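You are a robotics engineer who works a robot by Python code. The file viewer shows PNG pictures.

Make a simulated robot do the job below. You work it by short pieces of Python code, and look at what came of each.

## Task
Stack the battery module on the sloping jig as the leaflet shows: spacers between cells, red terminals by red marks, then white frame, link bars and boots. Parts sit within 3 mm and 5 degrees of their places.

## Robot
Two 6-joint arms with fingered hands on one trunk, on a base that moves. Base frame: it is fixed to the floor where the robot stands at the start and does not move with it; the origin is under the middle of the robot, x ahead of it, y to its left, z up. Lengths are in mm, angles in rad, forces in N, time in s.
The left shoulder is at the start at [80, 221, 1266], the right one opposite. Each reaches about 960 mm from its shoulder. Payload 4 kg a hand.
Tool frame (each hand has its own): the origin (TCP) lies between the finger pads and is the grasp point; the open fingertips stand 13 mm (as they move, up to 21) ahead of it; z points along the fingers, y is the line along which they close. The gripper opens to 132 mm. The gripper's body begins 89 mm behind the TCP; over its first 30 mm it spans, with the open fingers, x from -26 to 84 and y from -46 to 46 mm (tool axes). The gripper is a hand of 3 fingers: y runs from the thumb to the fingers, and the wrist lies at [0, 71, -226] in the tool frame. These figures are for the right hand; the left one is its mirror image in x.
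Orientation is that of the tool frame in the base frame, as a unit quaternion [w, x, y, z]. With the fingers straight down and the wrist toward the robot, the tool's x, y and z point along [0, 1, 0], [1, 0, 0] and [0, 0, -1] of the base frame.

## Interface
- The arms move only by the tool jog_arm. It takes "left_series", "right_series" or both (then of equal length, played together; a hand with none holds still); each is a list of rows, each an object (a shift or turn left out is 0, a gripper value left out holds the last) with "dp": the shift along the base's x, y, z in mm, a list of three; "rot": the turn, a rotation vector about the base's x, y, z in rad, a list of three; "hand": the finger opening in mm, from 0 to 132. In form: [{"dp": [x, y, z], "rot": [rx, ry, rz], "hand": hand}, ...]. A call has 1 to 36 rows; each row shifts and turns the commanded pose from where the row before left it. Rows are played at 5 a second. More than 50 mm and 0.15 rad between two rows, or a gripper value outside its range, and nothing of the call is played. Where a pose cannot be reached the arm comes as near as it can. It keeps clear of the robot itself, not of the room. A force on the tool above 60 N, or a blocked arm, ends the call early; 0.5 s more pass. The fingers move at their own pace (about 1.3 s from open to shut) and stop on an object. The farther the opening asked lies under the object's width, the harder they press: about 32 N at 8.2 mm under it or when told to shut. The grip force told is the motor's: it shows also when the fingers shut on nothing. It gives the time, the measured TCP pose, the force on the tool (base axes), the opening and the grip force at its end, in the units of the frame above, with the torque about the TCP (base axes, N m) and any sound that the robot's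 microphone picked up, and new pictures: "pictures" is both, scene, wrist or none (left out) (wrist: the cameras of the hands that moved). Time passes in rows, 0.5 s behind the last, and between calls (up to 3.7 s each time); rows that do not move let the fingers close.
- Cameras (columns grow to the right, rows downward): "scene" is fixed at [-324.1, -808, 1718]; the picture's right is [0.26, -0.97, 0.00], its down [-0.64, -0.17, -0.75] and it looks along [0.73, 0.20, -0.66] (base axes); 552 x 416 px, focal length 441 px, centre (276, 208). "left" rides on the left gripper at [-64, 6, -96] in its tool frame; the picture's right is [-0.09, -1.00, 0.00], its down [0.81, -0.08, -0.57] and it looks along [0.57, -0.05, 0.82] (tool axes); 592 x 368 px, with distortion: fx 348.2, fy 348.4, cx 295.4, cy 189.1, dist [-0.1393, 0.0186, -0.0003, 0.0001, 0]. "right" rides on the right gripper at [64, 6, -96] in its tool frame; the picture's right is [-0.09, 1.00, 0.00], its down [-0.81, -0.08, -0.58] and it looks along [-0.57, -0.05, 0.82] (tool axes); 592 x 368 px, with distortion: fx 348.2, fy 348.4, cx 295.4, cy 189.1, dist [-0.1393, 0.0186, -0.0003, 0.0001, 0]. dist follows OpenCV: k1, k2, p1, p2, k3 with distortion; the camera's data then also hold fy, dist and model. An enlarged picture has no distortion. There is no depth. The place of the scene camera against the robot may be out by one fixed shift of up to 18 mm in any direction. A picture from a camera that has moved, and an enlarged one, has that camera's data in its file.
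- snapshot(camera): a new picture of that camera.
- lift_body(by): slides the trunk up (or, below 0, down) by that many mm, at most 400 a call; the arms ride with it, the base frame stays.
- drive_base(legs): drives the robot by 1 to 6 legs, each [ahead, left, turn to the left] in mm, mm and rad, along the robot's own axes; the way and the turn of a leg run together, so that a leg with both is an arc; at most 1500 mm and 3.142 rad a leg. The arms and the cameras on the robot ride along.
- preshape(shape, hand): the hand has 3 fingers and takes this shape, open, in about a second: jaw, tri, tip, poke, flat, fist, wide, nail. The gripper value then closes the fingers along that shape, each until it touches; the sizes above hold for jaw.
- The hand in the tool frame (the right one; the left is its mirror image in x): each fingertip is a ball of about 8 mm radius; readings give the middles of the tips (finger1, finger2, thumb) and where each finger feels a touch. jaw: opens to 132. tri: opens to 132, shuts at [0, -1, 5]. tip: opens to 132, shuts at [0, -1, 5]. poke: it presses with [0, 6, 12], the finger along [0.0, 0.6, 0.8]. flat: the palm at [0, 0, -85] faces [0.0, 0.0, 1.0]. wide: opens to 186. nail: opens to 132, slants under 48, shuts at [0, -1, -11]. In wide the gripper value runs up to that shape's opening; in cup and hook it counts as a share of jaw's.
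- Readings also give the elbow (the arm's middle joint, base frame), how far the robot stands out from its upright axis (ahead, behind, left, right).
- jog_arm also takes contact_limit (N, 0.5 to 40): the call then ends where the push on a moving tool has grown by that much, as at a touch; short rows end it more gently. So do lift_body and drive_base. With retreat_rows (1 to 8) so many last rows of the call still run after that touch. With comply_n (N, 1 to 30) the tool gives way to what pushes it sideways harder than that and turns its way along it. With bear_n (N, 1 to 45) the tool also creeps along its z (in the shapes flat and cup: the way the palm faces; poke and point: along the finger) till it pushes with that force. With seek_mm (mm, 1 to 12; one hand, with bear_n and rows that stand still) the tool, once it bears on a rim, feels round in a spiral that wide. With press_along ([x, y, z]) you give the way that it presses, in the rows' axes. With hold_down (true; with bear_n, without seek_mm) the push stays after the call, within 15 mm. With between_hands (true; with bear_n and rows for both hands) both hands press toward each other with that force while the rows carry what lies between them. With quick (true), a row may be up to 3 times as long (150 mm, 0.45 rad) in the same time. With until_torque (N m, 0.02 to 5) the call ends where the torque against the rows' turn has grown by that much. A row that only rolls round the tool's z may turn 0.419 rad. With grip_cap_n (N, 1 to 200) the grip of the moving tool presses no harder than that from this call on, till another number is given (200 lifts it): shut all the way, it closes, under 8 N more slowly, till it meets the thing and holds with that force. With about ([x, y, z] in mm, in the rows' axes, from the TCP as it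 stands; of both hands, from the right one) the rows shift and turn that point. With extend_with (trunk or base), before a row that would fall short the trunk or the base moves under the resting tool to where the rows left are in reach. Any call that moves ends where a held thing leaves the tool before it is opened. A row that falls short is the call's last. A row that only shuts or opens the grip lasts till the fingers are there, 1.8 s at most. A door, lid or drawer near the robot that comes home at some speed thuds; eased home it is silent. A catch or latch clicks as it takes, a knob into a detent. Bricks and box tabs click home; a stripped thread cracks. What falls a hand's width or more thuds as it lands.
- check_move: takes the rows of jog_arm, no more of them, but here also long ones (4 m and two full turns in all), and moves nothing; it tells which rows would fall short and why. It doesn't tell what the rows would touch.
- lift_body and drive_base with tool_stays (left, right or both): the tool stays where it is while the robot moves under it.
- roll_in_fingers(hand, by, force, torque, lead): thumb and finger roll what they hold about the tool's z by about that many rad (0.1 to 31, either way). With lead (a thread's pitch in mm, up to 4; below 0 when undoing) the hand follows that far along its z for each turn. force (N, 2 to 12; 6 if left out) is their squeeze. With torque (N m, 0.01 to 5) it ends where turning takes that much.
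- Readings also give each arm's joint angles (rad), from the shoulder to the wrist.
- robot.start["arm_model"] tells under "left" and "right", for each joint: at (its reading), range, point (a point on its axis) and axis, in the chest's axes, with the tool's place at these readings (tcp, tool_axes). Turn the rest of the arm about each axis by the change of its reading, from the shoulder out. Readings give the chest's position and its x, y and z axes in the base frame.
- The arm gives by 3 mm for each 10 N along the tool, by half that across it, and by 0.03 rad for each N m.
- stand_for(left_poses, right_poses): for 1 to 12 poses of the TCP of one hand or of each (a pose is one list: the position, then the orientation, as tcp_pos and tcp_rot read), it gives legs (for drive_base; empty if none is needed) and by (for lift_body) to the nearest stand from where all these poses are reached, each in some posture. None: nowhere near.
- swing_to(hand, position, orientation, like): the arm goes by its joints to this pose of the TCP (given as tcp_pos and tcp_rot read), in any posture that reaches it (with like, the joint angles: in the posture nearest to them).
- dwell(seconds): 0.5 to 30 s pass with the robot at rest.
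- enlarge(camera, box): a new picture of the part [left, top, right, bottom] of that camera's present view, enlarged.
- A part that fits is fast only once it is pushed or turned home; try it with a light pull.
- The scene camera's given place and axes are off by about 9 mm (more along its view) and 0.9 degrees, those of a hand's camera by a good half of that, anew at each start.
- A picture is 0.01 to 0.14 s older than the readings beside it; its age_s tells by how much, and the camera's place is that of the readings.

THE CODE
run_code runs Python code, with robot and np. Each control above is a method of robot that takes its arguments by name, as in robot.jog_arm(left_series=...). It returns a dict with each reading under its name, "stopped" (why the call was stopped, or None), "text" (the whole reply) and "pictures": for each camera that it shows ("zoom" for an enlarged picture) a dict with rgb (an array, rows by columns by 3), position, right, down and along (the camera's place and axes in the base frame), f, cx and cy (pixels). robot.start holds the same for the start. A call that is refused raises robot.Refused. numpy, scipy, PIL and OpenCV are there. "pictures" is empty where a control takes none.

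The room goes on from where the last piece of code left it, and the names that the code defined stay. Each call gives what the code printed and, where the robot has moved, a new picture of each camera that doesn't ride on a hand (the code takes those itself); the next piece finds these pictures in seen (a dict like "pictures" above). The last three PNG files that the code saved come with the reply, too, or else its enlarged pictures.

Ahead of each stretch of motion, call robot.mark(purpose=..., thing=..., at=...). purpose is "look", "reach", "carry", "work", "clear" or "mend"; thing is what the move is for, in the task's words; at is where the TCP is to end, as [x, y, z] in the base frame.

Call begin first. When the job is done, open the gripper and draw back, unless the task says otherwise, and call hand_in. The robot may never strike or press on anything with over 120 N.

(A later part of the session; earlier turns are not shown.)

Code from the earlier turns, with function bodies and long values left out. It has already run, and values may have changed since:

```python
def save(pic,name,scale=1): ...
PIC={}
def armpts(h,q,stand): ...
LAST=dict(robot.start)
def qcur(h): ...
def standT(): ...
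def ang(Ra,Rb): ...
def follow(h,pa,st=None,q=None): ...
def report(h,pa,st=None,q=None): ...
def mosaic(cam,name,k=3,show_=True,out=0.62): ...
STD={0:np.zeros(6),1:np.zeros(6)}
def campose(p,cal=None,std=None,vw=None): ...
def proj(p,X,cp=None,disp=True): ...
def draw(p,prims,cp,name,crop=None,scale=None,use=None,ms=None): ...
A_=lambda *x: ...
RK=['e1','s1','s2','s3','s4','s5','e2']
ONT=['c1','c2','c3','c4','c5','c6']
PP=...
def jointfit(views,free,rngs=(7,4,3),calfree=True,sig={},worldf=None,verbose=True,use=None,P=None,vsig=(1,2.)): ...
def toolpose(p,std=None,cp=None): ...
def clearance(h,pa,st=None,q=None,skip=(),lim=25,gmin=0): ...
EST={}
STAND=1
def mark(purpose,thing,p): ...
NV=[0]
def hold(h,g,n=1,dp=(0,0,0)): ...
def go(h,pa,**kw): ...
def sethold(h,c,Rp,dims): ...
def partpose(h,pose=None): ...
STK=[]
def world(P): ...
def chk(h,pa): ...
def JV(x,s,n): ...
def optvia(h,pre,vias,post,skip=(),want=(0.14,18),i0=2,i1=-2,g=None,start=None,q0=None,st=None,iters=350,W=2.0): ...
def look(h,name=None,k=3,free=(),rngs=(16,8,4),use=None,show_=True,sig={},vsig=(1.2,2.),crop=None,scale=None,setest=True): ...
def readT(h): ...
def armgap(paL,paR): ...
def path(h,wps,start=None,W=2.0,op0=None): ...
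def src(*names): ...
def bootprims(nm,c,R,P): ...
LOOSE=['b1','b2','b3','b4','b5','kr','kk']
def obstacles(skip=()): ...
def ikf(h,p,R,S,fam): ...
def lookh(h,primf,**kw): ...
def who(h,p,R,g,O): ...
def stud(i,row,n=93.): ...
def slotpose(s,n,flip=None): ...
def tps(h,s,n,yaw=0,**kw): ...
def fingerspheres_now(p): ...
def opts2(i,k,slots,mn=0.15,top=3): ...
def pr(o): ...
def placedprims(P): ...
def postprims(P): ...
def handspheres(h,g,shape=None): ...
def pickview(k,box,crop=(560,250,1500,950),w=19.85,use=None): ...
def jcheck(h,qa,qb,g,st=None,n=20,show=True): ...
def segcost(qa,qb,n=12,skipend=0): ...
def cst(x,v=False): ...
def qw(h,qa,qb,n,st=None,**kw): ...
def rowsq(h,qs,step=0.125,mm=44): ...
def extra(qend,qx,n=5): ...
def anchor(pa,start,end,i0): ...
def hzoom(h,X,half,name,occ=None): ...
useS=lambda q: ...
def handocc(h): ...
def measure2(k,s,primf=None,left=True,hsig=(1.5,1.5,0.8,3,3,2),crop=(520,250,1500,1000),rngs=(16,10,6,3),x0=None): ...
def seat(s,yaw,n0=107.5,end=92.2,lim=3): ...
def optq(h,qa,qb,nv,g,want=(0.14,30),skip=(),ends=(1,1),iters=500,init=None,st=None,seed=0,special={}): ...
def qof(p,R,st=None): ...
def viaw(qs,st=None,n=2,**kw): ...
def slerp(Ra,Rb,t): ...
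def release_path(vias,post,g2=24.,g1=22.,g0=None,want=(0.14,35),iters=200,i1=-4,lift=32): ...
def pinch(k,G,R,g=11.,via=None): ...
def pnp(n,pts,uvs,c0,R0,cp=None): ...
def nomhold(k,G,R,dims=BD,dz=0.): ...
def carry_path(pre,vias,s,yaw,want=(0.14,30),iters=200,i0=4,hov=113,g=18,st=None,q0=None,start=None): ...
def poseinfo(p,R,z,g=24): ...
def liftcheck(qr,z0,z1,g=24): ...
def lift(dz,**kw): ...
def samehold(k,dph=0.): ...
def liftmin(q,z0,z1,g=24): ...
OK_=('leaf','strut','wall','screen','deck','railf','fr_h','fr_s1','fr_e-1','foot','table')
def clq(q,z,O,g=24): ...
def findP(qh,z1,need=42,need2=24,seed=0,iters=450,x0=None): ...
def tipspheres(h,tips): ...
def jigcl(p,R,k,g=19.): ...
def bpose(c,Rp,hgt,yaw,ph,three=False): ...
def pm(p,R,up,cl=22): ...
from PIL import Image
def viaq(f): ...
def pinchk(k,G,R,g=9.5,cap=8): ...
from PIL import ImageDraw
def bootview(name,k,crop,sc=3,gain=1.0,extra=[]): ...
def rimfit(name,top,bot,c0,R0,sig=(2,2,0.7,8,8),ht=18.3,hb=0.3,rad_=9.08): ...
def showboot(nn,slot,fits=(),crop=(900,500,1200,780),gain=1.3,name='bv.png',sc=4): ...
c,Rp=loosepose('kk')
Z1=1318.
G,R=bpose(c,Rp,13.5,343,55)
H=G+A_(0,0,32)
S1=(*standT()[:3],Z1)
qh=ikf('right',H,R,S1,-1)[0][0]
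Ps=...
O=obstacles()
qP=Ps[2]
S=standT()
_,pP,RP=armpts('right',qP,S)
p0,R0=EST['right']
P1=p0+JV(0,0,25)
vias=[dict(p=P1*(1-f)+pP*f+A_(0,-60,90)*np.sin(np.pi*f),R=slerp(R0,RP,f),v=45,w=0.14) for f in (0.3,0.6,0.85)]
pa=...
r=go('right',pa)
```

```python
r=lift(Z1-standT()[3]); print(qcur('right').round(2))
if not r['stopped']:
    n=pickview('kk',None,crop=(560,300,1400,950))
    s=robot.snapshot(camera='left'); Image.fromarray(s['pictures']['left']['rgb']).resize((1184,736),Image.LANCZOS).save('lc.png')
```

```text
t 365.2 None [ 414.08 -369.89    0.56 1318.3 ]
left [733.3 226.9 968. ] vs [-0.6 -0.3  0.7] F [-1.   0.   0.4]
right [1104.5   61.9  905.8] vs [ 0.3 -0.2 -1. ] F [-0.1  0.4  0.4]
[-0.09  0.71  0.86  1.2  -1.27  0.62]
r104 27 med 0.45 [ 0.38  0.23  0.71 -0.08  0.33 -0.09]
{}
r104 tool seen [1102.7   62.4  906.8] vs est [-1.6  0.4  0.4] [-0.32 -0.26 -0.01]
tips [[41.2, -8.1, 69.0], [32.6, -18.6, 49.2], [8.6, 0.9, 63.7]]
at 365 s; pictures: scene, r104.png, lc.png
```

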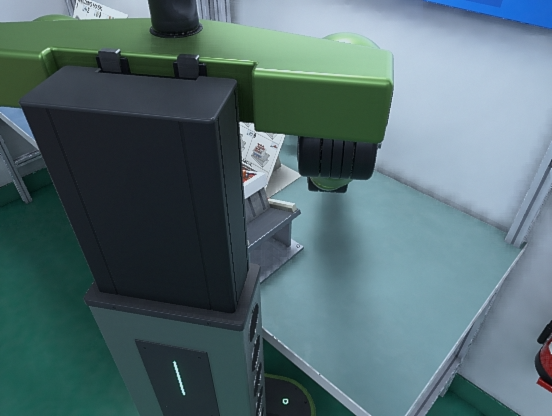

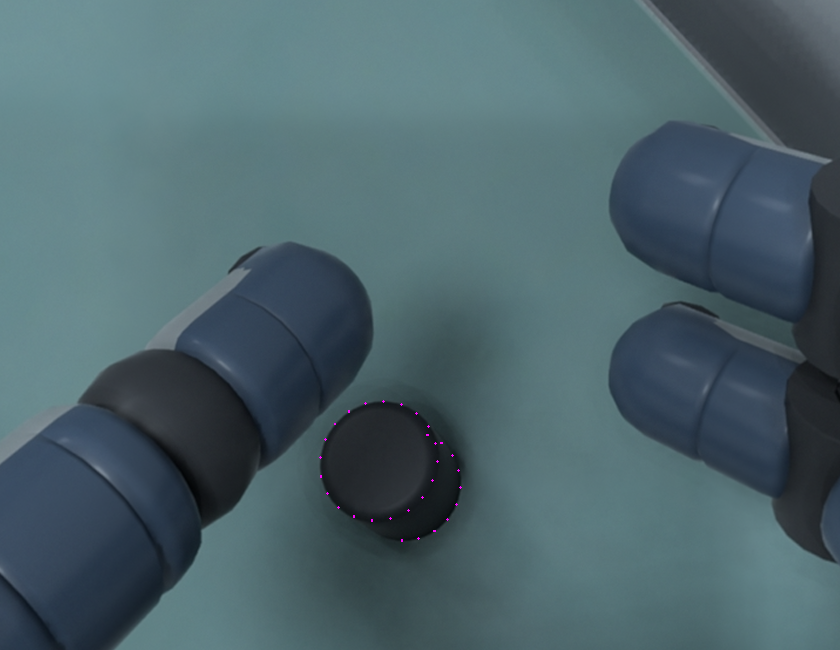

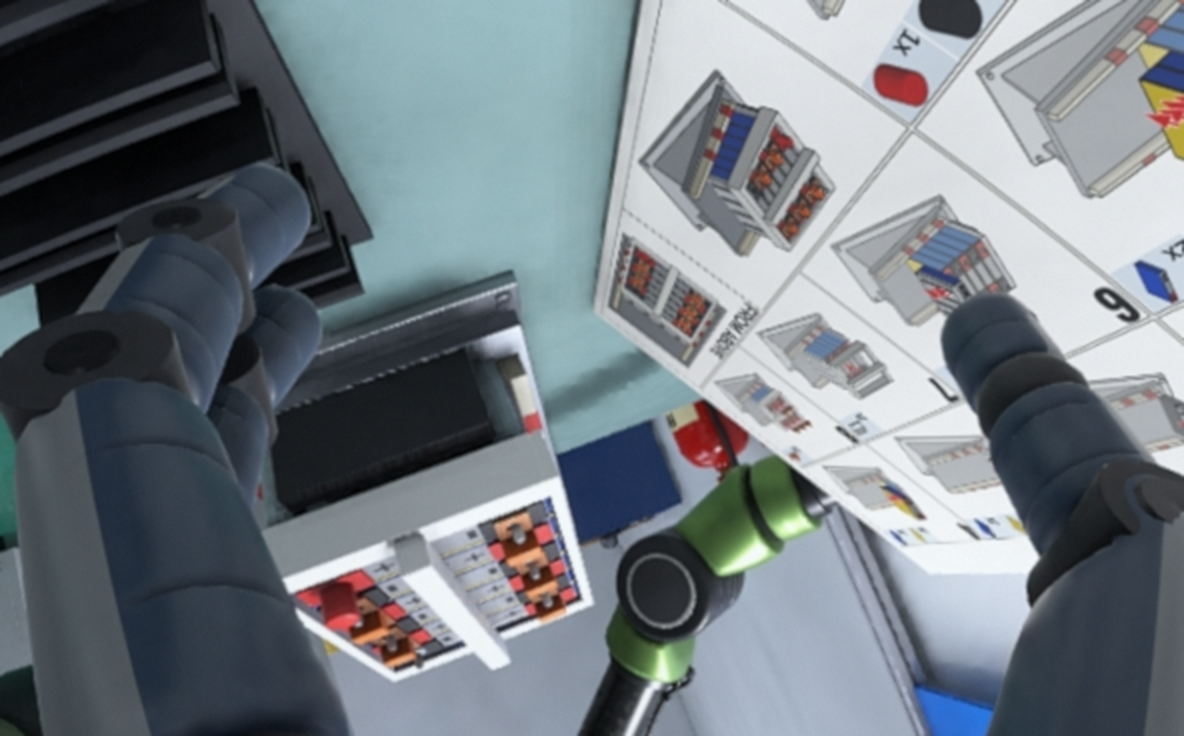

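```python
cs,Rs=slotpose('kr',93.)
m=hzoom('left',(cs+slotpose('F1',100.)[0])/2,100,'lzC'); jointfit([m],[],rngs=(12,6,3),calfree=False,use=useS,vsig=(1.5,2))
draw(PIC[m],world(PP),campose(PIC[m]),m,scale=2)
m2=hzoom('left',cs+Rs@A_(0,0,10),49,'lzD'); PIC[m2]['view']=m
showboot(m2,'kr',crop=(120,40,480,330),gain=1.0,sc=3)
print(campose(PIC[m2])[0],((campose(PIC[m2])[0]-cs)@Rs).round(), PIC[m2]['rgb'].shape)
```

```text
lzC 916 med 0.60 [ 1.63  2.6   0.35  2.49 -3.92  0.01]
{}
[ 704.37  336.91 1004.44] [117. 354. 168.] (373, 592, 3)
at 365 s; pictures: lzC.png, bv.png
```

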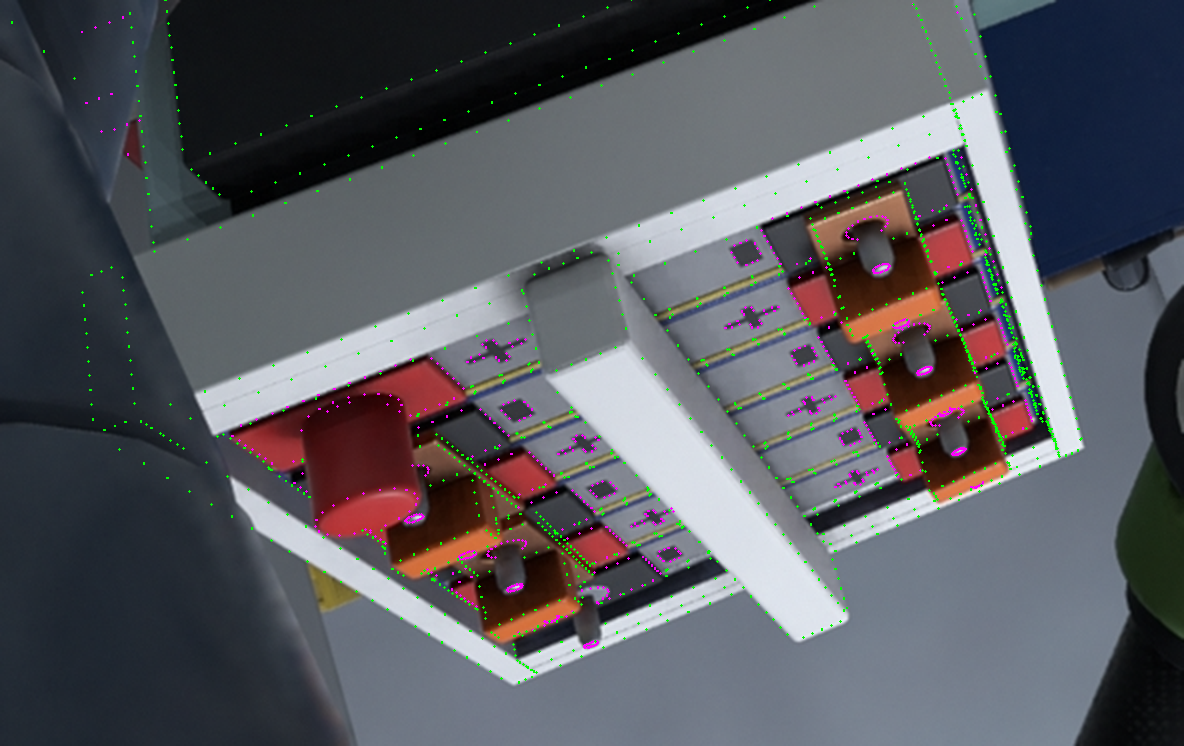

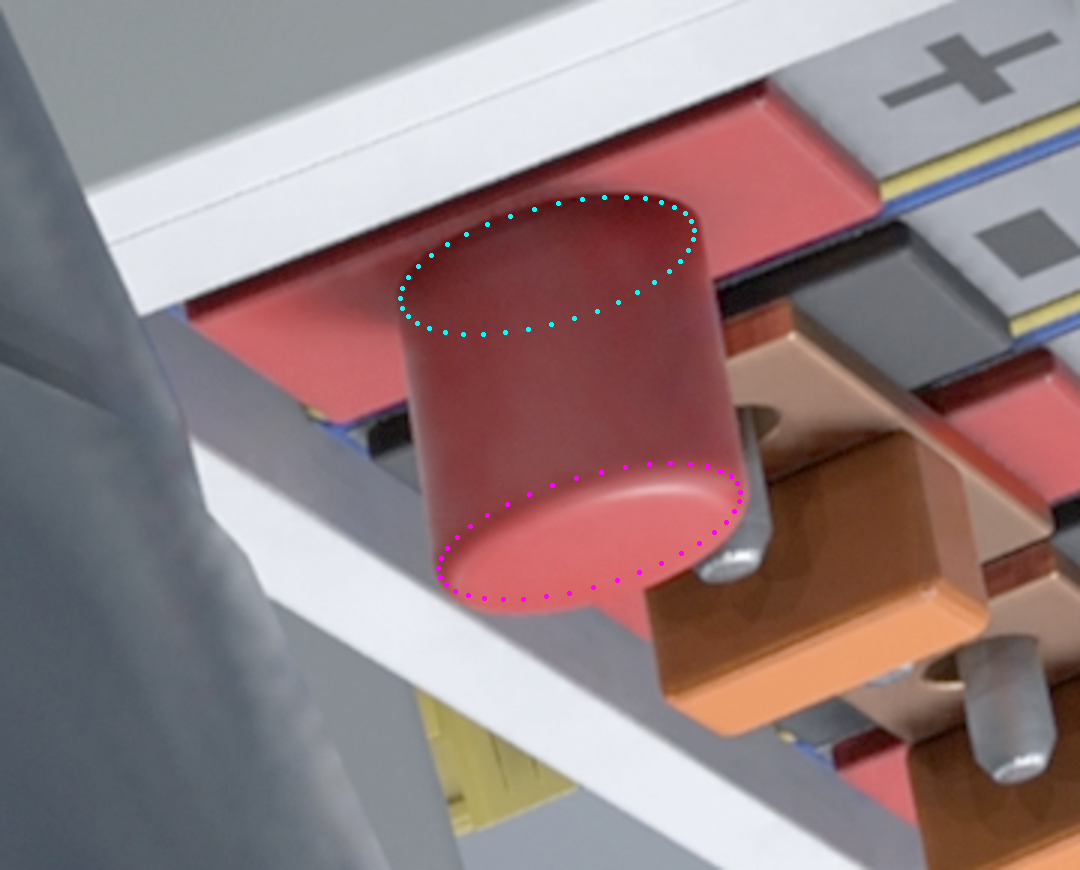

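```python
p=PIC[m2]; cp=campose(p); ims=np.asarray(p['rgb']).astype(float)
# silhouette points (from the enlarged picture, 3x, crop origin 120,40)
L_=np.array([(402,330),(412,420),(424,500),(433,560)])/3+[120,40]-0.33; R_=np.array([(703,230),(716,300),(730,390),(744,480)])/3+[120,40]-0.33
ax=proj(p,np.array([cs,cs+Rs[:,2]*19]),cp,False); u=(ax[1]-ax[0])/np.linalg.norm(ax[1]-ax[0]); nn=np.array([u[1],-u[0]])
th=np.linspace(0,2*np.pi,360); C=proj(p,cs+np.c_[9*np.cos(th),9*np.sin(th),np.full(360,9.)]@Rs.T,cp,False); w9=np.ptp(C@nn)
print('diam',18*((R_@nn).mean()-(L_@nn).mean())/w9,((R_-ax[0])@nn).round(1),((L_-ax[0])@nn).round(1))
PP['k_r']=9.25; PP['k_h']=19.6
n=pickview('kk',None,crop=(560,300,1400,950)); print(EST['right'][0],readT('right')[0]+STD[STAND][:3])
```

```text
diam 18.88469703719849 [52.6 53.2 53.1 53.1] [-51.7 -53.1 -53.3 -53.5]
r105 27 med 0.40 [ 0.28 -0.19 -1.05 -0.22  0.38 -0.08]
{}
r105 tool seen [1102.8   62.   908.5] vs est [ 0.1 -0.3  1.8] [-0.01  0.   -0.  ]
tips [[41.3, -8.4, 70.8], [32.7, -19.0, 51.0], [8.7, 0.6, 65.5]]
[1102.77   62.03  908.53] [1104.45   61.87  905.82]
at 365 s; pictures: r105.png
```

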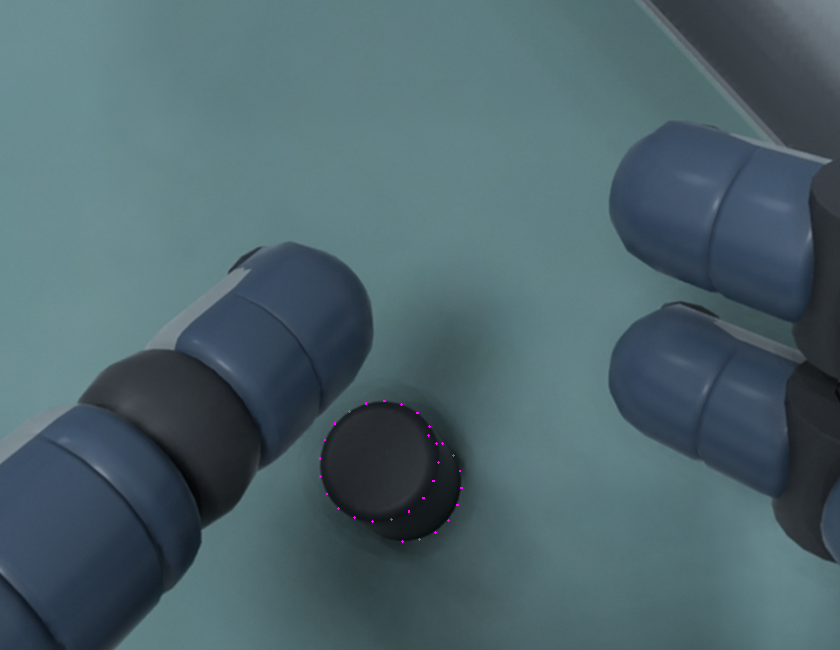

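```python
G,R=bpose(c,Rp,14,343,55); H=G+A_(0,0,24)
pa=path('right',[dict(p=H+A_(3,-1,6),R=R,v=14,w=0.1),dict(p=H,v=8)],start=EST['right'],W=1.5); report('right',pa); clearance('right',pa,lim=32); print(chk('right',pa))
pa2=path('right',[dict(p=G,v=8)],start=(H,R),W=1.); clearance('right',pa2,lim=32,q=follow('right',pa)[-1],skip=('kk',)); report('right',pa2,None,follow('right',pa)[-1])
```

```text
right rows 9 unreach 0 min margin 0.56 at 8 [-0.14  0.8   0.75  0.86 -1.45  0.24] min q4 0.75 max dq 0.06 elbow z 1063 end [-0.14  0.8   0.75  0.86 -1.44  0.24]
  hand clear {'kk': (13.2, 9.0, 30), 'table': (27.7, 9.0, 30), 'leaf': (31.4, 9.0, 52), 'strut': (25.6, 9.0, 45)}
every row is in reach
  hand clear {'table': (3.7, 4.0, 30), 'leaf': (31.4, 0.0, 52), 'strut': (25.6, 0.0, 45)}
right rows 4 unreach 0 min margin 0.56 at 0 [-0.14  0.8   0.75  0.86 -1.44  0.24] min q4 0.63 max dq 0.04 elbow z 1085 end [-0.14  0.83  0.63  0.88 -1.39  0.17]
at 365 s; pictures: scene
```

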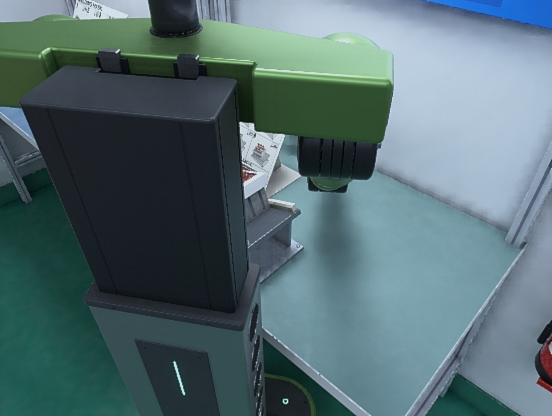

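```python
mark('reach','black boot',G)
r=go('right',pa); print(r['stopped'])
if not r['stopped']:
    n=pickview('kk',None,crop=(560,300,1400,950)); print((EST['right'][0]-H).round(2),np.degrees(ang(EST['right'][1],R)),readT('right')[0]+STD[STAND][:3]-H)
```

```text
t 367.6 stopped None
  right at [1081.9   72.3  885.8] err [ 2.8 -0.2 -2.3] [ 0.52  0.1  -0.07] F [-0.4  0.  -0.8] M [ 0.   -0.02 -0.01] open 26.4 grip 0.1 q [-0.14  0.79  0.77  0.87 -1.44  0.24]
None
r106 29 med 0.49 [ 0.63 -0.7  -1.06 -0.12 -0.23  0.05]
{}
r106 tool seen [1080.3   72.7  887.1] vs est [-0.4  0.3  0.4] [ 0.36  0.16 -0.24]
tips [[13.0, 10.3, 55.4], [17.6, -4.6, 37.2], [-15.1, 5.1, 36.7]]
[ 1.28  0.21 -1.04] 0.4644146397659832 [ 2.81 -0.19 -2.34]
at 368 s; pictures: scene, r106.png
```

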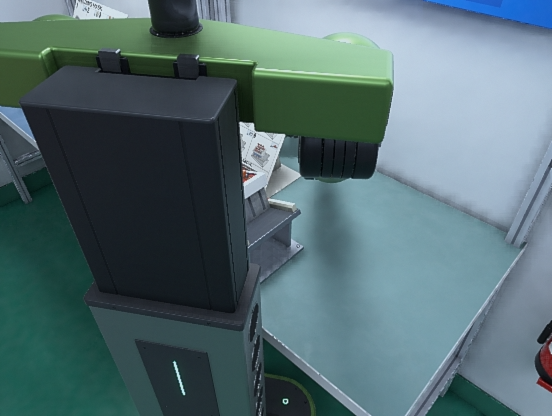

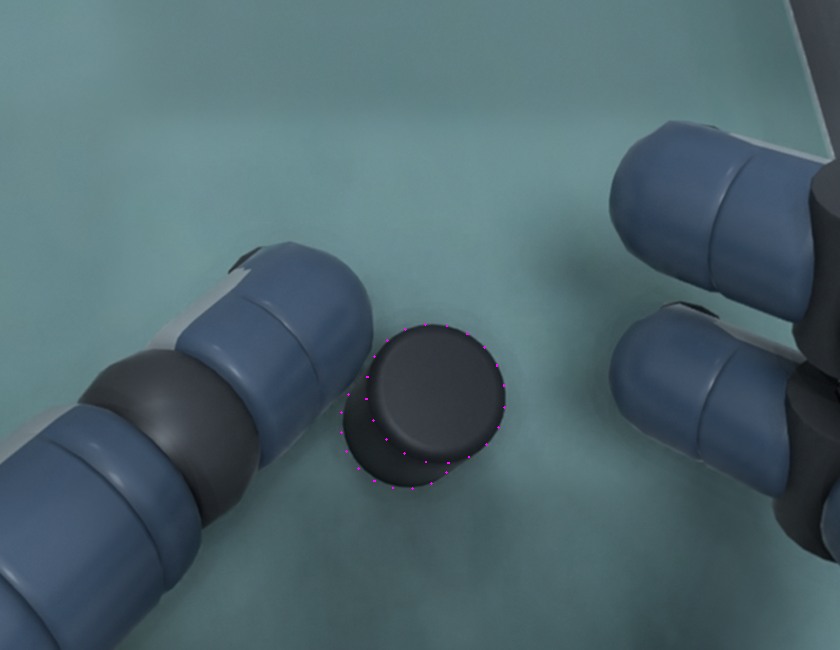

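```python
mark('reach','black boot',G)
r=pinchk('kk',G,R,g=6.5,cap=8); print(r['stopped'],r.get('right_touch'))
n=look('right',use=lambda q:q[:2]=='kk',rngs=(24,12,6,3),show_=False,vsig=(1.5,2.),setest=False)
draw(PIC[n],world(PP),campose(PIC[n]),n,(650,300,1300,850),1.5)
t,Rt=toolpose(PIC[n]); tips=np.array(LAST['right_fingertips']); print(((tips@Rt.T+t)-c).round(1))
```

```text
t 369.7 stopped None
  right at [1079.1   71.8  863.1] err [ 0.  -0.7 -1. ] [ 0.04 -0.31  0.33] F [-0.  -0.6  0.1] M [-0.01 -0.02  0.03] open 26.4 grip 0.2 q [-0.14  0.81  0.68  0.87 -1.4   0.18]
t 371.1 stopped None
  right at [1078.8   71.8  863.2] err [-0.2 -0.6 -0.9] [ 0.04 -0.31  0.33] F [ 0.1 -0.2  0.6] M [ 0.01 -0.    0.01] open 11.1 grip 8.3 q [-0.14  0.81  0.68  0.87 -1.4   0.18]
  > left_mean force: [0.28, -0.09, -0.12]
  > right_mean force: [0.01, -0.06, 0.28]
  > right_touch: [-, [-9.8, 9.1, 6.1], [-3.3, -7.8, 5.6]]
[[11.6, 6.3, 2.7], [-11.5, 13.6, 6.1], [-0.1, -14.1, 2.8]]
None [None, [-9.8, 9.1, 6.1], [-3.3, -7.8, 5.6]]
r107 11 med 0.45 [-0.44  1.3   0.33 -0.09  0.03  0.03]
{}
r107 tool seen [1078.6   71.4  863.1] vs est [-0.5 -1.1 -1.1] [-0.04 -0.32  0.3 ]
[[  1.9   8.   29.4]
 [ 14.4  -4.5  12.5]
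 [-14.9   2.5  13.9]]
at 371 s; pictures: scene, r107.png
```

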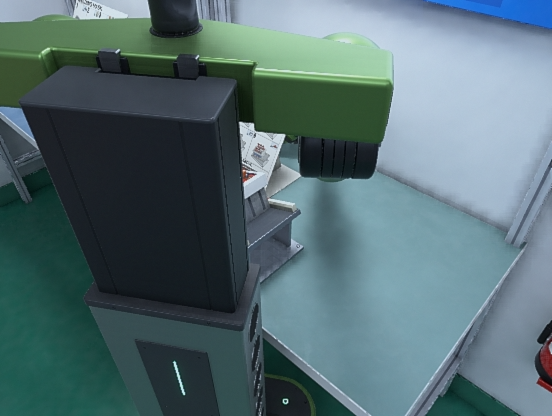

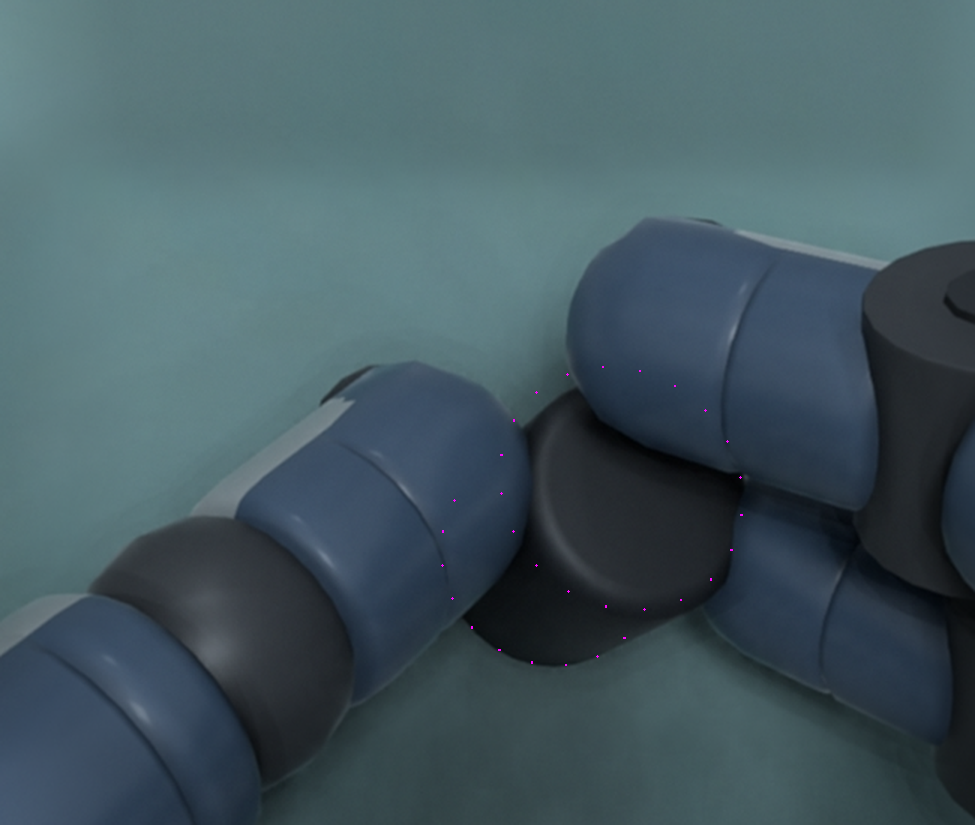

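```python
bootview(n,'kk',(900,500,1200,780),4,1.8).save('bv.png')
```

```text
at 371 s; pictures: bv.png
```

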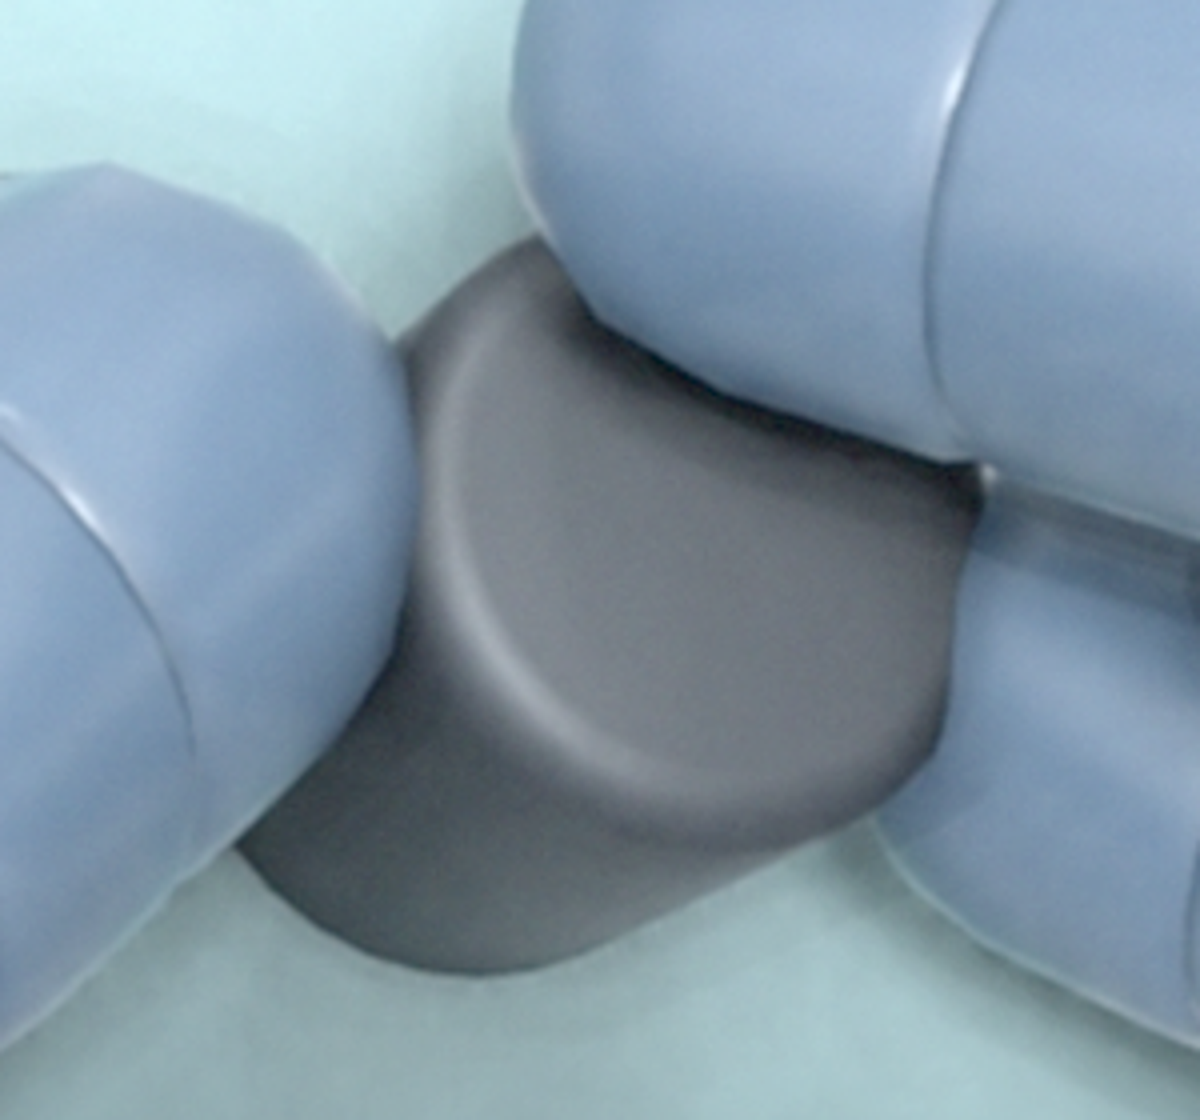

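```python
top=np.array([(470,275),(505,252),(538,235),(985,490),(935,752),(880,805),(830,835),(720,852),(640,840),(560,800)])/4+[900,500]-0.4
bot=np.array([(235,845),(280,892),(340,937),(410,968),(480,976),(550,966)])/4+[900,500]-0.4
(cb,Rb),C1,C2=rimfit(n,top[1:8],bot,c,Rp,sig=(2,2,2,6,6),ht=18.3,hb=0.3,rad_=9.25)
I=bootview(n,'kk',(900,500,1200,780),4,1.8); d=ImageDraw.Draw(I)
for C,col in((C1,(0,255,0)),(C2,(255,255,0))):
    for u,v in (C[::15]+0.4-[900,500])*4: d.ellipse([u-2,v-2,u+2,v+2],fill=col)
I.save('bv.png'); print((cb-c).round(2),np.degrees(Rb[:2,2]).round(1)); print('tips in boot',((tips@Rt.T+t-cb)@Rb).round(1))
```

```text
[ 1.2  -0.21 -0.54  1.33  5.73] [-0.  -0.3  0.4 -0.4 -0.4  0.3 -0.   0.5 -0.4 -0.3  0.3  0.   0.1]
[-0.29  0.14 -0.46] [ 5.7 -1.3]
tips in boot [[ -0.8   8.5  29.7]
 [ 13.3  -4.4  14.5]
 [-16.    2.7  12.7]]
at 371 s; pictures: bv.png
```

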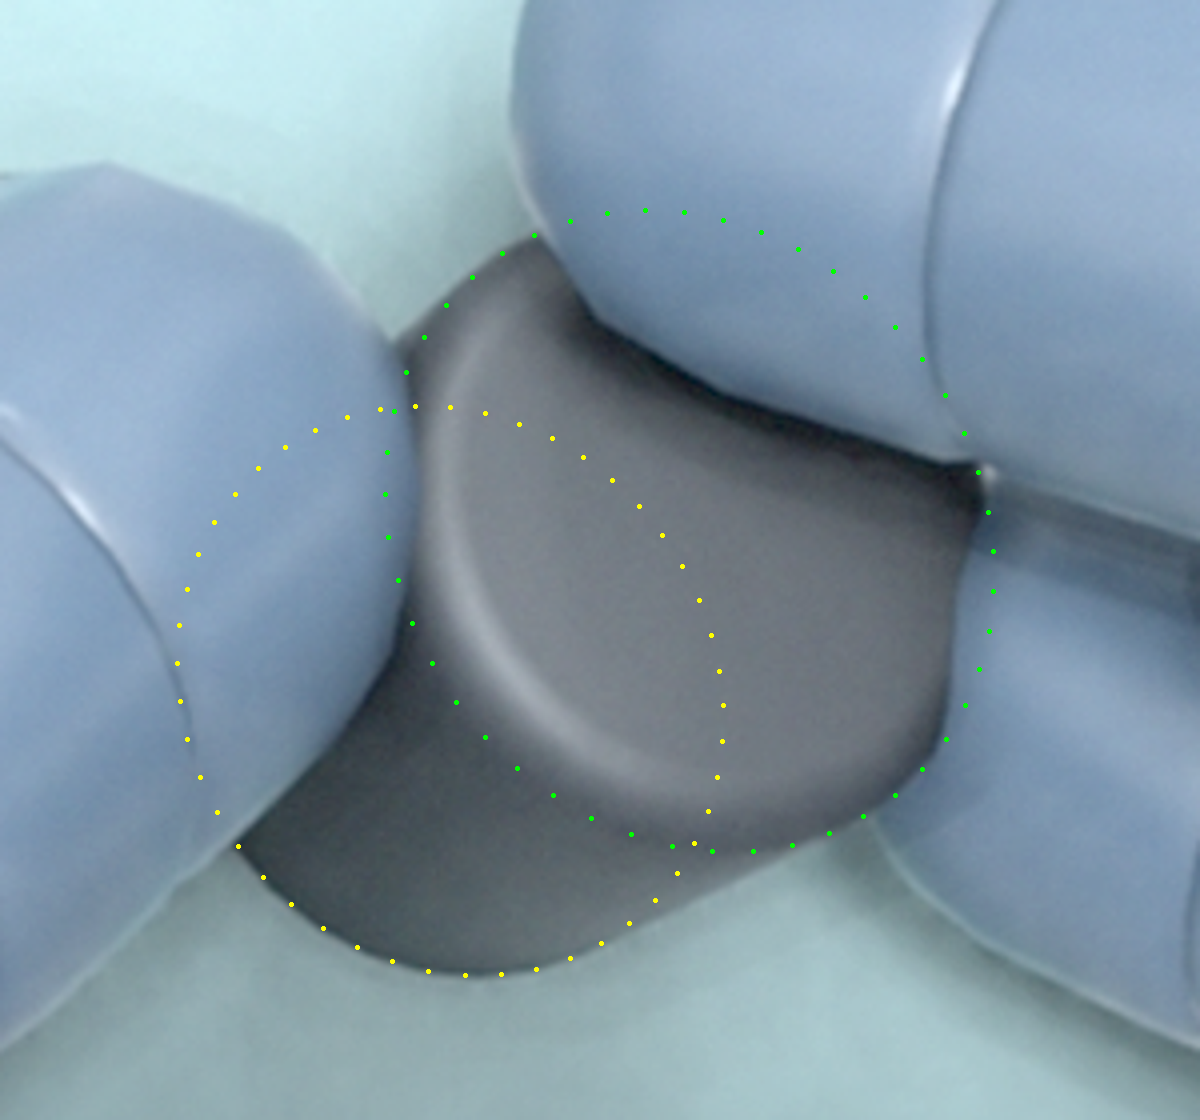

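```python
EST['right']=(t,Rt); sethold('right',cb,Rb,(18.5,18.5,19.6)); LOOSE.remove('kk')
S=standT(); _,pP,RP=armpts('right',qP,S); off=t-(readT('right')[0]+STD[STAND][:3])
pa=path('right',[dict(p=t+A_(0,0,8),R=Rt,v=7),dict(p=t+A_(1,0,22),v=14),dict(p=pP+A_(0,0,4),R=RP,v=14,w=0.1)],start=EST['right'],W=1.5)
report('right',pa); clearance('right',pa,lim=30); print(chk('right',pa))
YW=7; e=tps('right','kk',93,YW); print(poseinfo(e['p'],e['R'],1575.7),jigcl(e['p'],e['R'],'kk',12),jigcl(e['p'],e['R'],'kk',21))
mark('carry','black boot',e['p'])
r=go('right',pa); print(r['stopped'],r['right_fingertips'],r.get('right_touch'))
liftcheck(qcur('right'),standT()[3],1575.7,g=12)
s=robot.snapshot(camera='right'); Image.fromarray(s['pictures']['right']['rgb']).resize((1184,736),Image.LANCZOS).save('rc.png')
```

```text
right rows 10 unreach 0 min margin 0.57 at 3 [-0.13  0.8   0.73  0.88 -1.43  0.23] min q4 0.64 max dq 0.06 elbow z 1065 end [-0.09  0.73  0.84  1.21 -1.27  0.61]
  hand clear {'table': (4.0, 0.0, 15), 'strut': (25.2, 0.0, 45)}
  part clear {'table': (-1.6, 0.0)}
every row is in reach
([-1.01, -0.43, 2.22, 0.42, -1.47, 1.12], 0.26, {'fr_h': (10, 19)}, 259) 1.0393202477269519 -0.9733610814477558
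t 373.6 stopped None
  right at [1104.6   65.3  913.4] err [0.7 0.8 1.3] [ 0.18  0.24 -0.19] F [0.4 0.2 0.2] M [ 0.02  0.   -0.01] open 11.2 grip 8.1 q [-0.09  0.72  0.87  1.21 -1.28  0.63]
  > right_touch: [-, [-9.8, 9.2, 4.3], [-2.9, -8.8, 5.0]]
None [[11.6, 6.3, 2.7], [-11.1, 12.9, 5.3], [-0.1, -14.1, 2.8]] [None, [-9.8, 9.2, 4.3], [-2.9, -8.8, 5.0]]
lift clear [((36, 1575), ('r', 'screen')), ((37, 1318), ('r', 'railf')), ((40, 1318), ('r', 'deck')), ((41, 1318), ('r', 'wall')), ((42, 1318), ('r', 'strut')), ((46, 1318), ('r', 'railbf'))]
at 374 s; pictures: scene, rc.png
```

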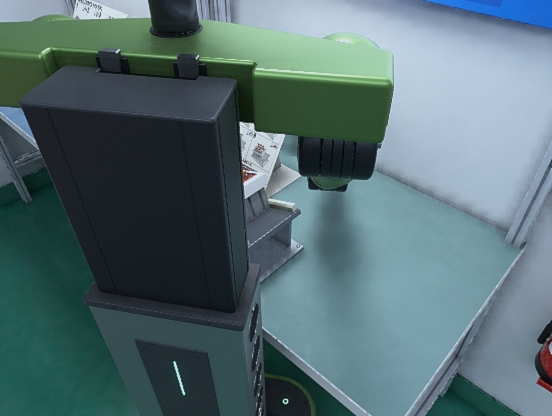

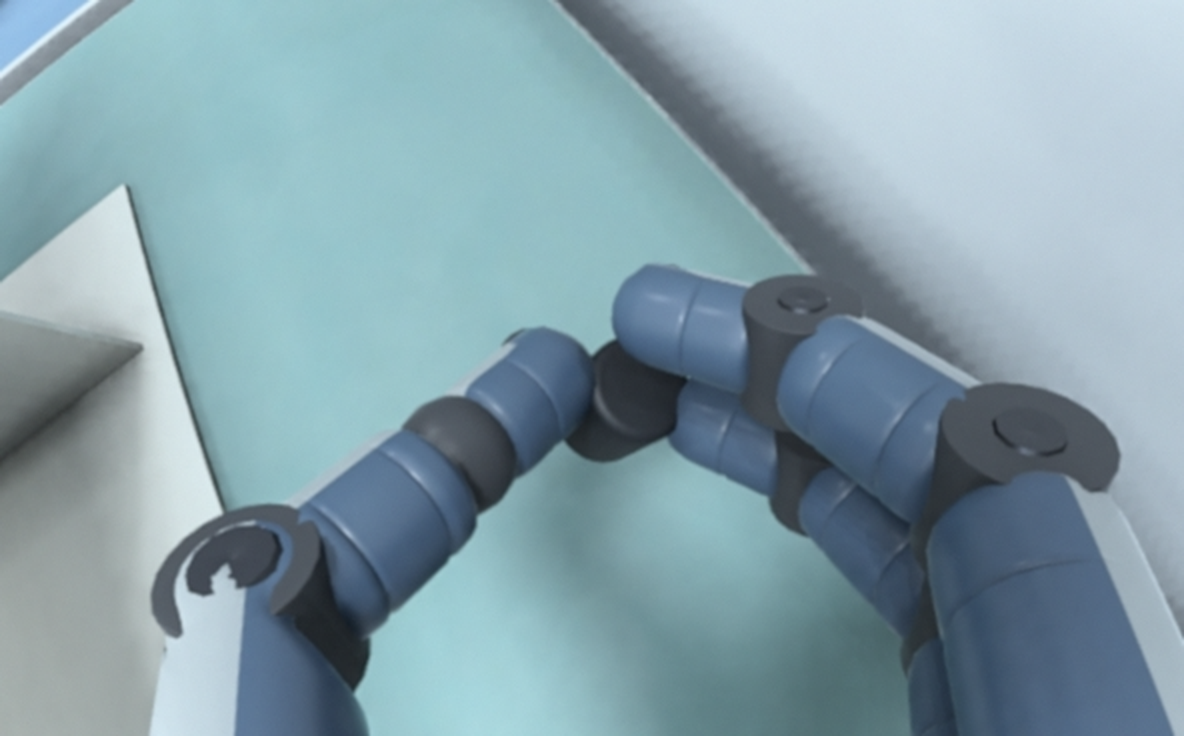

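```python
r=lift(1575.7-standT()[3]); print(r['stopped'],r['right_fingertips'],r.get('right_touch'),r['right_gripper_force'])
NV[0]+=1; nn_='r%d'%NV[0]; p=mosaic('right',nn_,3,show_=False); p.update(view=nn_,stand=STAND,tips=np.array(LAST['right_fingertips']),state=(list(RK),list(ONT),list(STK)))
I=bootview(nn_,'kk',(900,500,1200,780),4,1.8); d=ImageDraw.Draw(I)
for C,col in((C1,(0,255,0)),(C2,(255,255,0))):
    for u,v in (C[::15]+0.4-[900,500])*4: d.ellipse([u-2,v-2,u+2,v+2],fill=col)
I.save('bv.png')
```

```text
t 377.2 None [ 414.09 -370.56    0.56 1576.  ]
left [ 732.6  227.4 1223.5] vs [-0.9  0.3 -1.5] F [0.6 0.4 0.2]
right [1104.    65.5 1170.5] vs [-0.3  0.5  0.2] F [-0.2 -0.2  0.9]
None [[11.6, 6.3, 2.7], [-11.1, 12.9, 5.3], [-0.4, -13.4, 3.8]] [None, [-9.2, 9.3, 6.9], [-2.7, -9.0, 5.4]] 8.3
at 377 s; pictures: scene, bv.png
```

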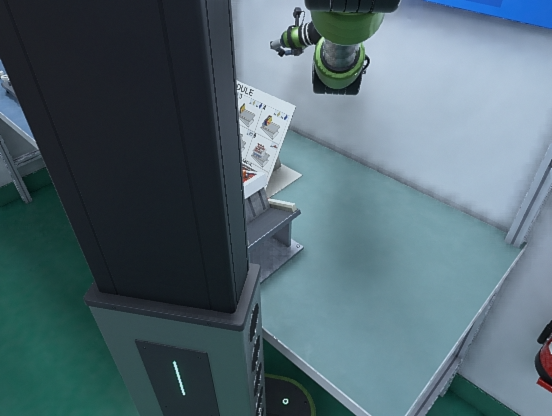

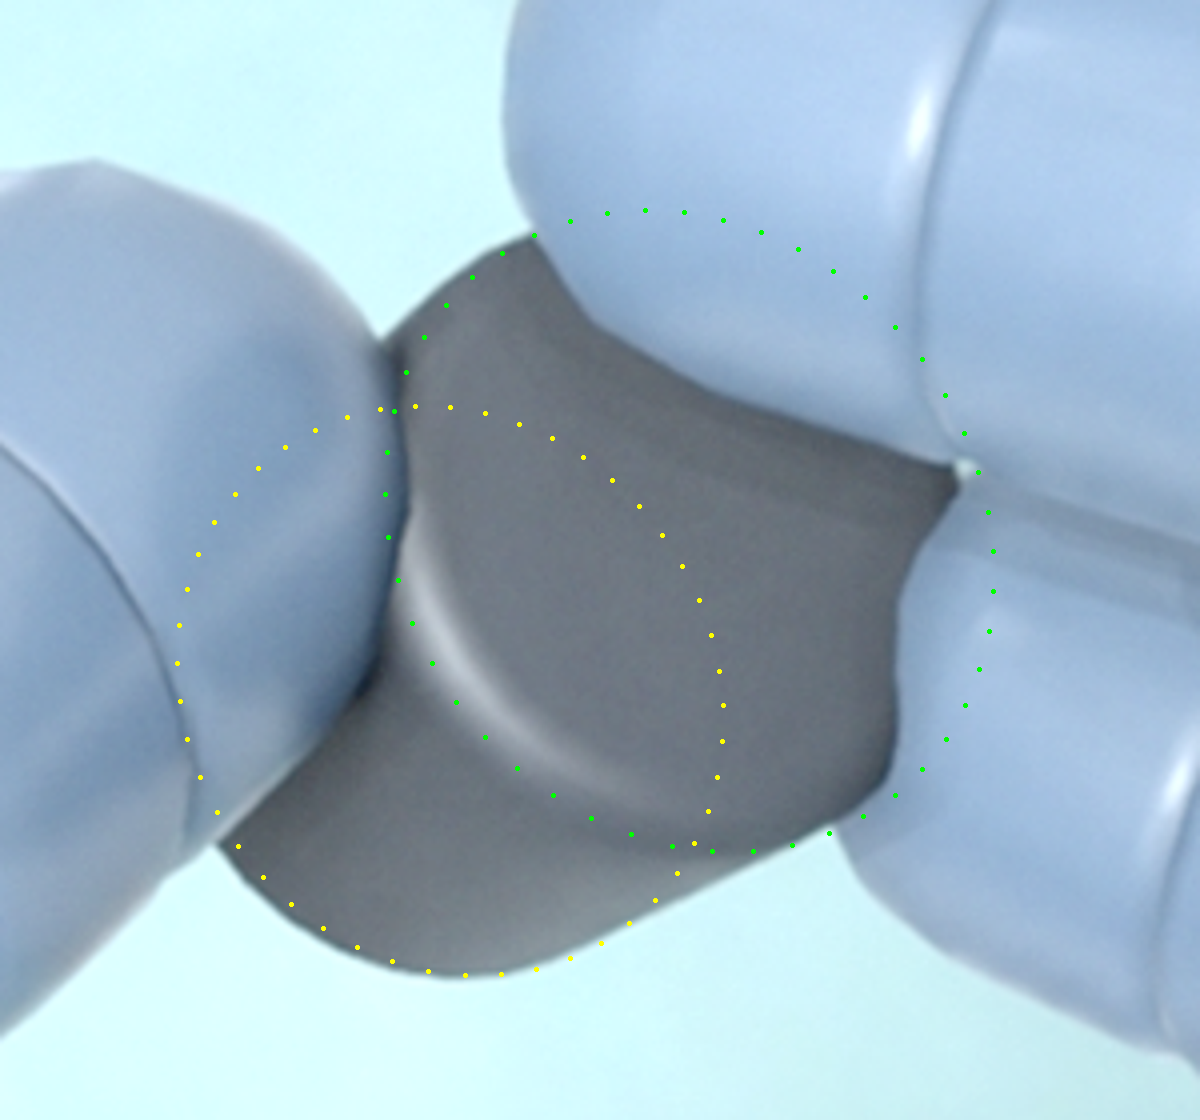

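```python
top=np.array([(480,263),(530,233),(958,475),(885,780),(840,818),(790,845),(690,850),(600,832)])/4+[900,500]-0.4
bot=np.array([(218,845),(265,897),(330,943),(400,971),(460,979),(530,969)])/4+[900,500]-0.4
(cb2,Rb2),C1,C2=rimfit('r107',top[:7],bot,cb,Rb,sig=(2,2,0.7,6,6),ht=18.3,hb=0.3,rad_=9.25)
E0=EST['right']; EST['right']=(t,Rt); sethold('right',cb2,Rb2,(18.5,18.5,19.6)); EST['right']=E0
print('tips in boot',((np.array(LAST['right_fingertips'])@Rt.T+t-cb2)@Rb2).round(1))
for YW in (-33,-23,-13,-3,7,17):
    e=tps('right','kk',93,YW); print(YW,poseinfo(e['p'],e['R'],1575.7),round(jigcl(e['p'],e['R'],'kk',12),1),round(jigcl(e['p'],e['R'],'kk',20),1))
```

```text
[-0.2   0.17 -0.85 -0.24  0.11] [-0.5  0.1  0.3 -1.2 -0.2  1.  -0.4  0.2 -0.1 -0.2  0.1  0.3  0.1]
tips in boot [[ -0.6   8.3  30.6]
 [ 12.5  -4.8  15.7]
 [-14.7   3.   13.1]]
-33 ([-1.44, -0.27, 2.06, -0.24, -1.43, 2.11], 0.42, {'fr_h': (23, 15)}, 244) 1.9 0.7
-23 ([-1.37, -0.33, 2.13, -0.1, -1.37, 1.9], 0.36, {'fr_h': (20, 17)}, 249) 1.8 0.3
-13 ([-1.27, -0.39, 2.18, 0.07, -1.35, 1.66], 0.3, {'fr_h': (17, 18)}, 253) 1.8 0.2
-3 ([-1.15, -0.42, 2.21, 0.25, -1.38, 1.39], 0.27, {'fr_h': (13, 19)}, 257) 1.8 0.2
7 ([-1.01, -0.43, 2.22, 0.42, -1.47, 1.12], 0.26, {'fr_h': (11, 19)}, 259) 1.8 0.2
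17 ([-0.87, -0.41, 2.2, 0.56, -1.6, 0.87], 0.28, {'fr_h': (9, 19)}, 261) 1.9 0.3
at 377 s; pictures: none, as the robot has not moved
```

```python
YW=5; e=tps('right','kk',132,YW); p0,R0=EST['right']; P2=e['p']+JV(0,0,25)
vias=[dict(p=p0*(1-f)+P2*f+A_(0,-30,45)*np.sin(np.pi*f),R=slerp(R0,e['R'],f),v=45,w=0.14) for f in (0.12,0.45,0.85)]
vias[0]['v']=28
pa=carry_path([],vias,'kk',YW,g=12,hov=112,i0=0,want=(0.14,34)); print(len(pa)); clearance('right',pa,lim=45)
```

```text
opt (np.float64(0.27087664415326485), np.float64(35.315047241166255)) [[ -2.  -1.  -2.   1.   1.  -1.]
 [ -1.  11. -13.  -1.  -0.   0.]
 [  5.   4. -16.  -0.  -0.  -1.]]
right rows 19 unreach 0 min margin 0.27 at 15 [-0.89 -0.34  2.29  0.45 -1.61  1.14] min q4 0.83 max dq 0.17 elbow z 1199 end [-1.03 -0.4   2.25  0.39 -1.5   1.19]
  hand clear {'c2_sk': (17.4, 19.0, 30)}
  part clear {'c2_sk': (11.1, 19.0), 'fr_l-1': (17.1, 19.0), 'b5': (18.7, 19.0)}
every row is in reach 166
[1104.   65. 1170.] [1097.   61. 1171.] [1078.   50. 1173.] [1054.   35. 1176.] [1024.   19. 1177.] [ 985.   -0. 1176.] [ 945.  -20. 1175.] [ 905.  -39. 1174.] [ 865.  -57. 1171.] [ 825.  -74. 1162.] [ 785.  -91. 1151.] [ 745. -107. 1141.] [ 705. -124. 1131.] [ 669. -138. 1120.] [ 642. -149. 1109.] [ 619. -159. 1099.] [ 597. -168. 1088.] [ 586. -175. 1077.] [ 585. -178. 1068.] [ 585. -180. 1065.]
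20
  hand clear {'c6': (30.4, 19.0, 30), 'c6_tr': (29.4, 19.0, 30), 'c6_sr': (27.1, 19.0, 30), 's5': (29.2, 19.0, 30), 'c2': (27.5, 19.0, 32), 'c2_tk': (25.8, 19.0, 31), 'c2_sk': (17.2, 19.0, 30), 'c2_gm': (29.0, 19.0, 15), 'e2': (29.4, 19.0, 33), 'fr_s-1': (21.4, 19.0, 34), 'fr_e-1': (28.0, 19.0, 35), 'fr_l-1': (23.7, 19.0, 34), 'fr_h': (24.1, 19.0, 18), 'b5': (26.7, 19.0, 30), 'b5_g': (33.1, 19.0, 30), 'wall': (38.9, 0.0, 54), 'screen': (37.8, 0.0, 54)}
  part clear {'c1': (42.8, 19.0), 'c1_tk': (43.2, 19.0), 's4': (40.0, 19.0), 'c6': (23.0, 19.0), 'c6_tr': (21.9, 19.0), 'c6_sr': (20.1, 19.0), 's5': (22.2, 19.0), 'c2': (22.0, 19.0), 'c2_tk': (20.3, 19.0), 'c2_sk': (11.1, 19.0), 'c2_gm': (24.3, 19.0), 'e2': (22.8, 19.0), 'fr_s-1': (20.5, 19.0), 'fr_e-1': (23.2, 19.0), 'fr_l-1': (17.1, 19.0), 'fr_h': (31.4, 15.5), 'b5': (18.7, 19.0), 'b5_g': (29.0, 19.0), 'leaf': (42.8, 6.0)}
at 377 s; pictures: scene
```

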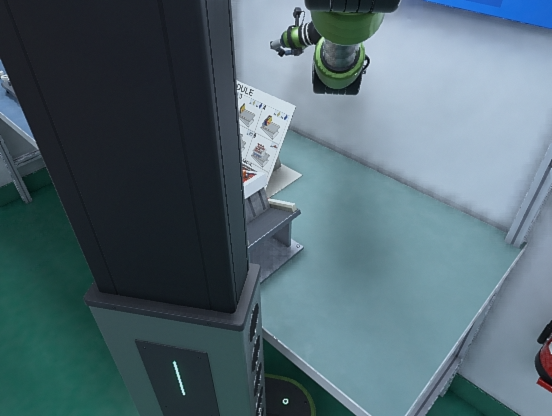

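```python
mark('carry','black boot',tps('right','kk',93,YW)['p'])
r=go('right',pa); print(r['stopped'],r['right_fingertips'],r.get('right_touch'))
useC=lambda q:q[0]=='c' and '_' in q and q.split('_')[1][0] in 'wgu'
cs,Rs=slotpose('kk',93.)
if not r['stopped']:
    n=lookh('right',lambda c,R,P:bootprims('kk',c,R,P),use=useC,rngs=(24,12,6,3))
    cc_,RR_=partpose('right'); print('off',((cc_-cs)@Rs).round(2),np.degrees(Rs.T@RR_[:,2]).round(1)[:2])
    draw(PIC[n],{**world(PP),**bootprims('kk',cc_,RR_,PP)},campose(PIC[n]),n,(450,0,1600,1000),1.0)
    showboot(n,'kk',(C1,C2),gain=2.5)
    m=hzoom('left',slotpose('kk',105.)[0],45,'lzE'); save(PIC[m],'lzE.png',2)
```

```text
t 382.2 stopped None
  right at [ 587.3 -180.3 1062.8] err [ 1.9 -0.6 -2.1] [-0.03  0.5  -0.27] F [1.3 0.6 0. ] M [-0.04  0.   -0.02] open 9.2 grip 3.4 q [-1.03 -0.41  2.25  0.39 -1.49  1.19]
  > right_touch: [-, [-8.6, 8.6, 5.7], [-3.0, -8.9, 7.5]]
None [[11.9, 8.3, 3.6], [-11.1, 12.9, 5.3], [-0.4, -15.2, 3.8]] [None, [-8.6, 8.6, 5.7], [-3.0, -8.9, 7.5]]
r109 170 med 0.58 [-0.78  0.03 -1.    0.41 -1.12  1.66]
{}
r109 tool seen [ 586.6 -180.4 1064.5] vs est [ 0.1 -0.4  0.8] [-0.01  0.57 -0.42]
off [ 0.94 -0.58 18.3 ] [0.7 0. ]
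at 382 s; pictures: scene, r109.png, bv.png, lzE.png
```

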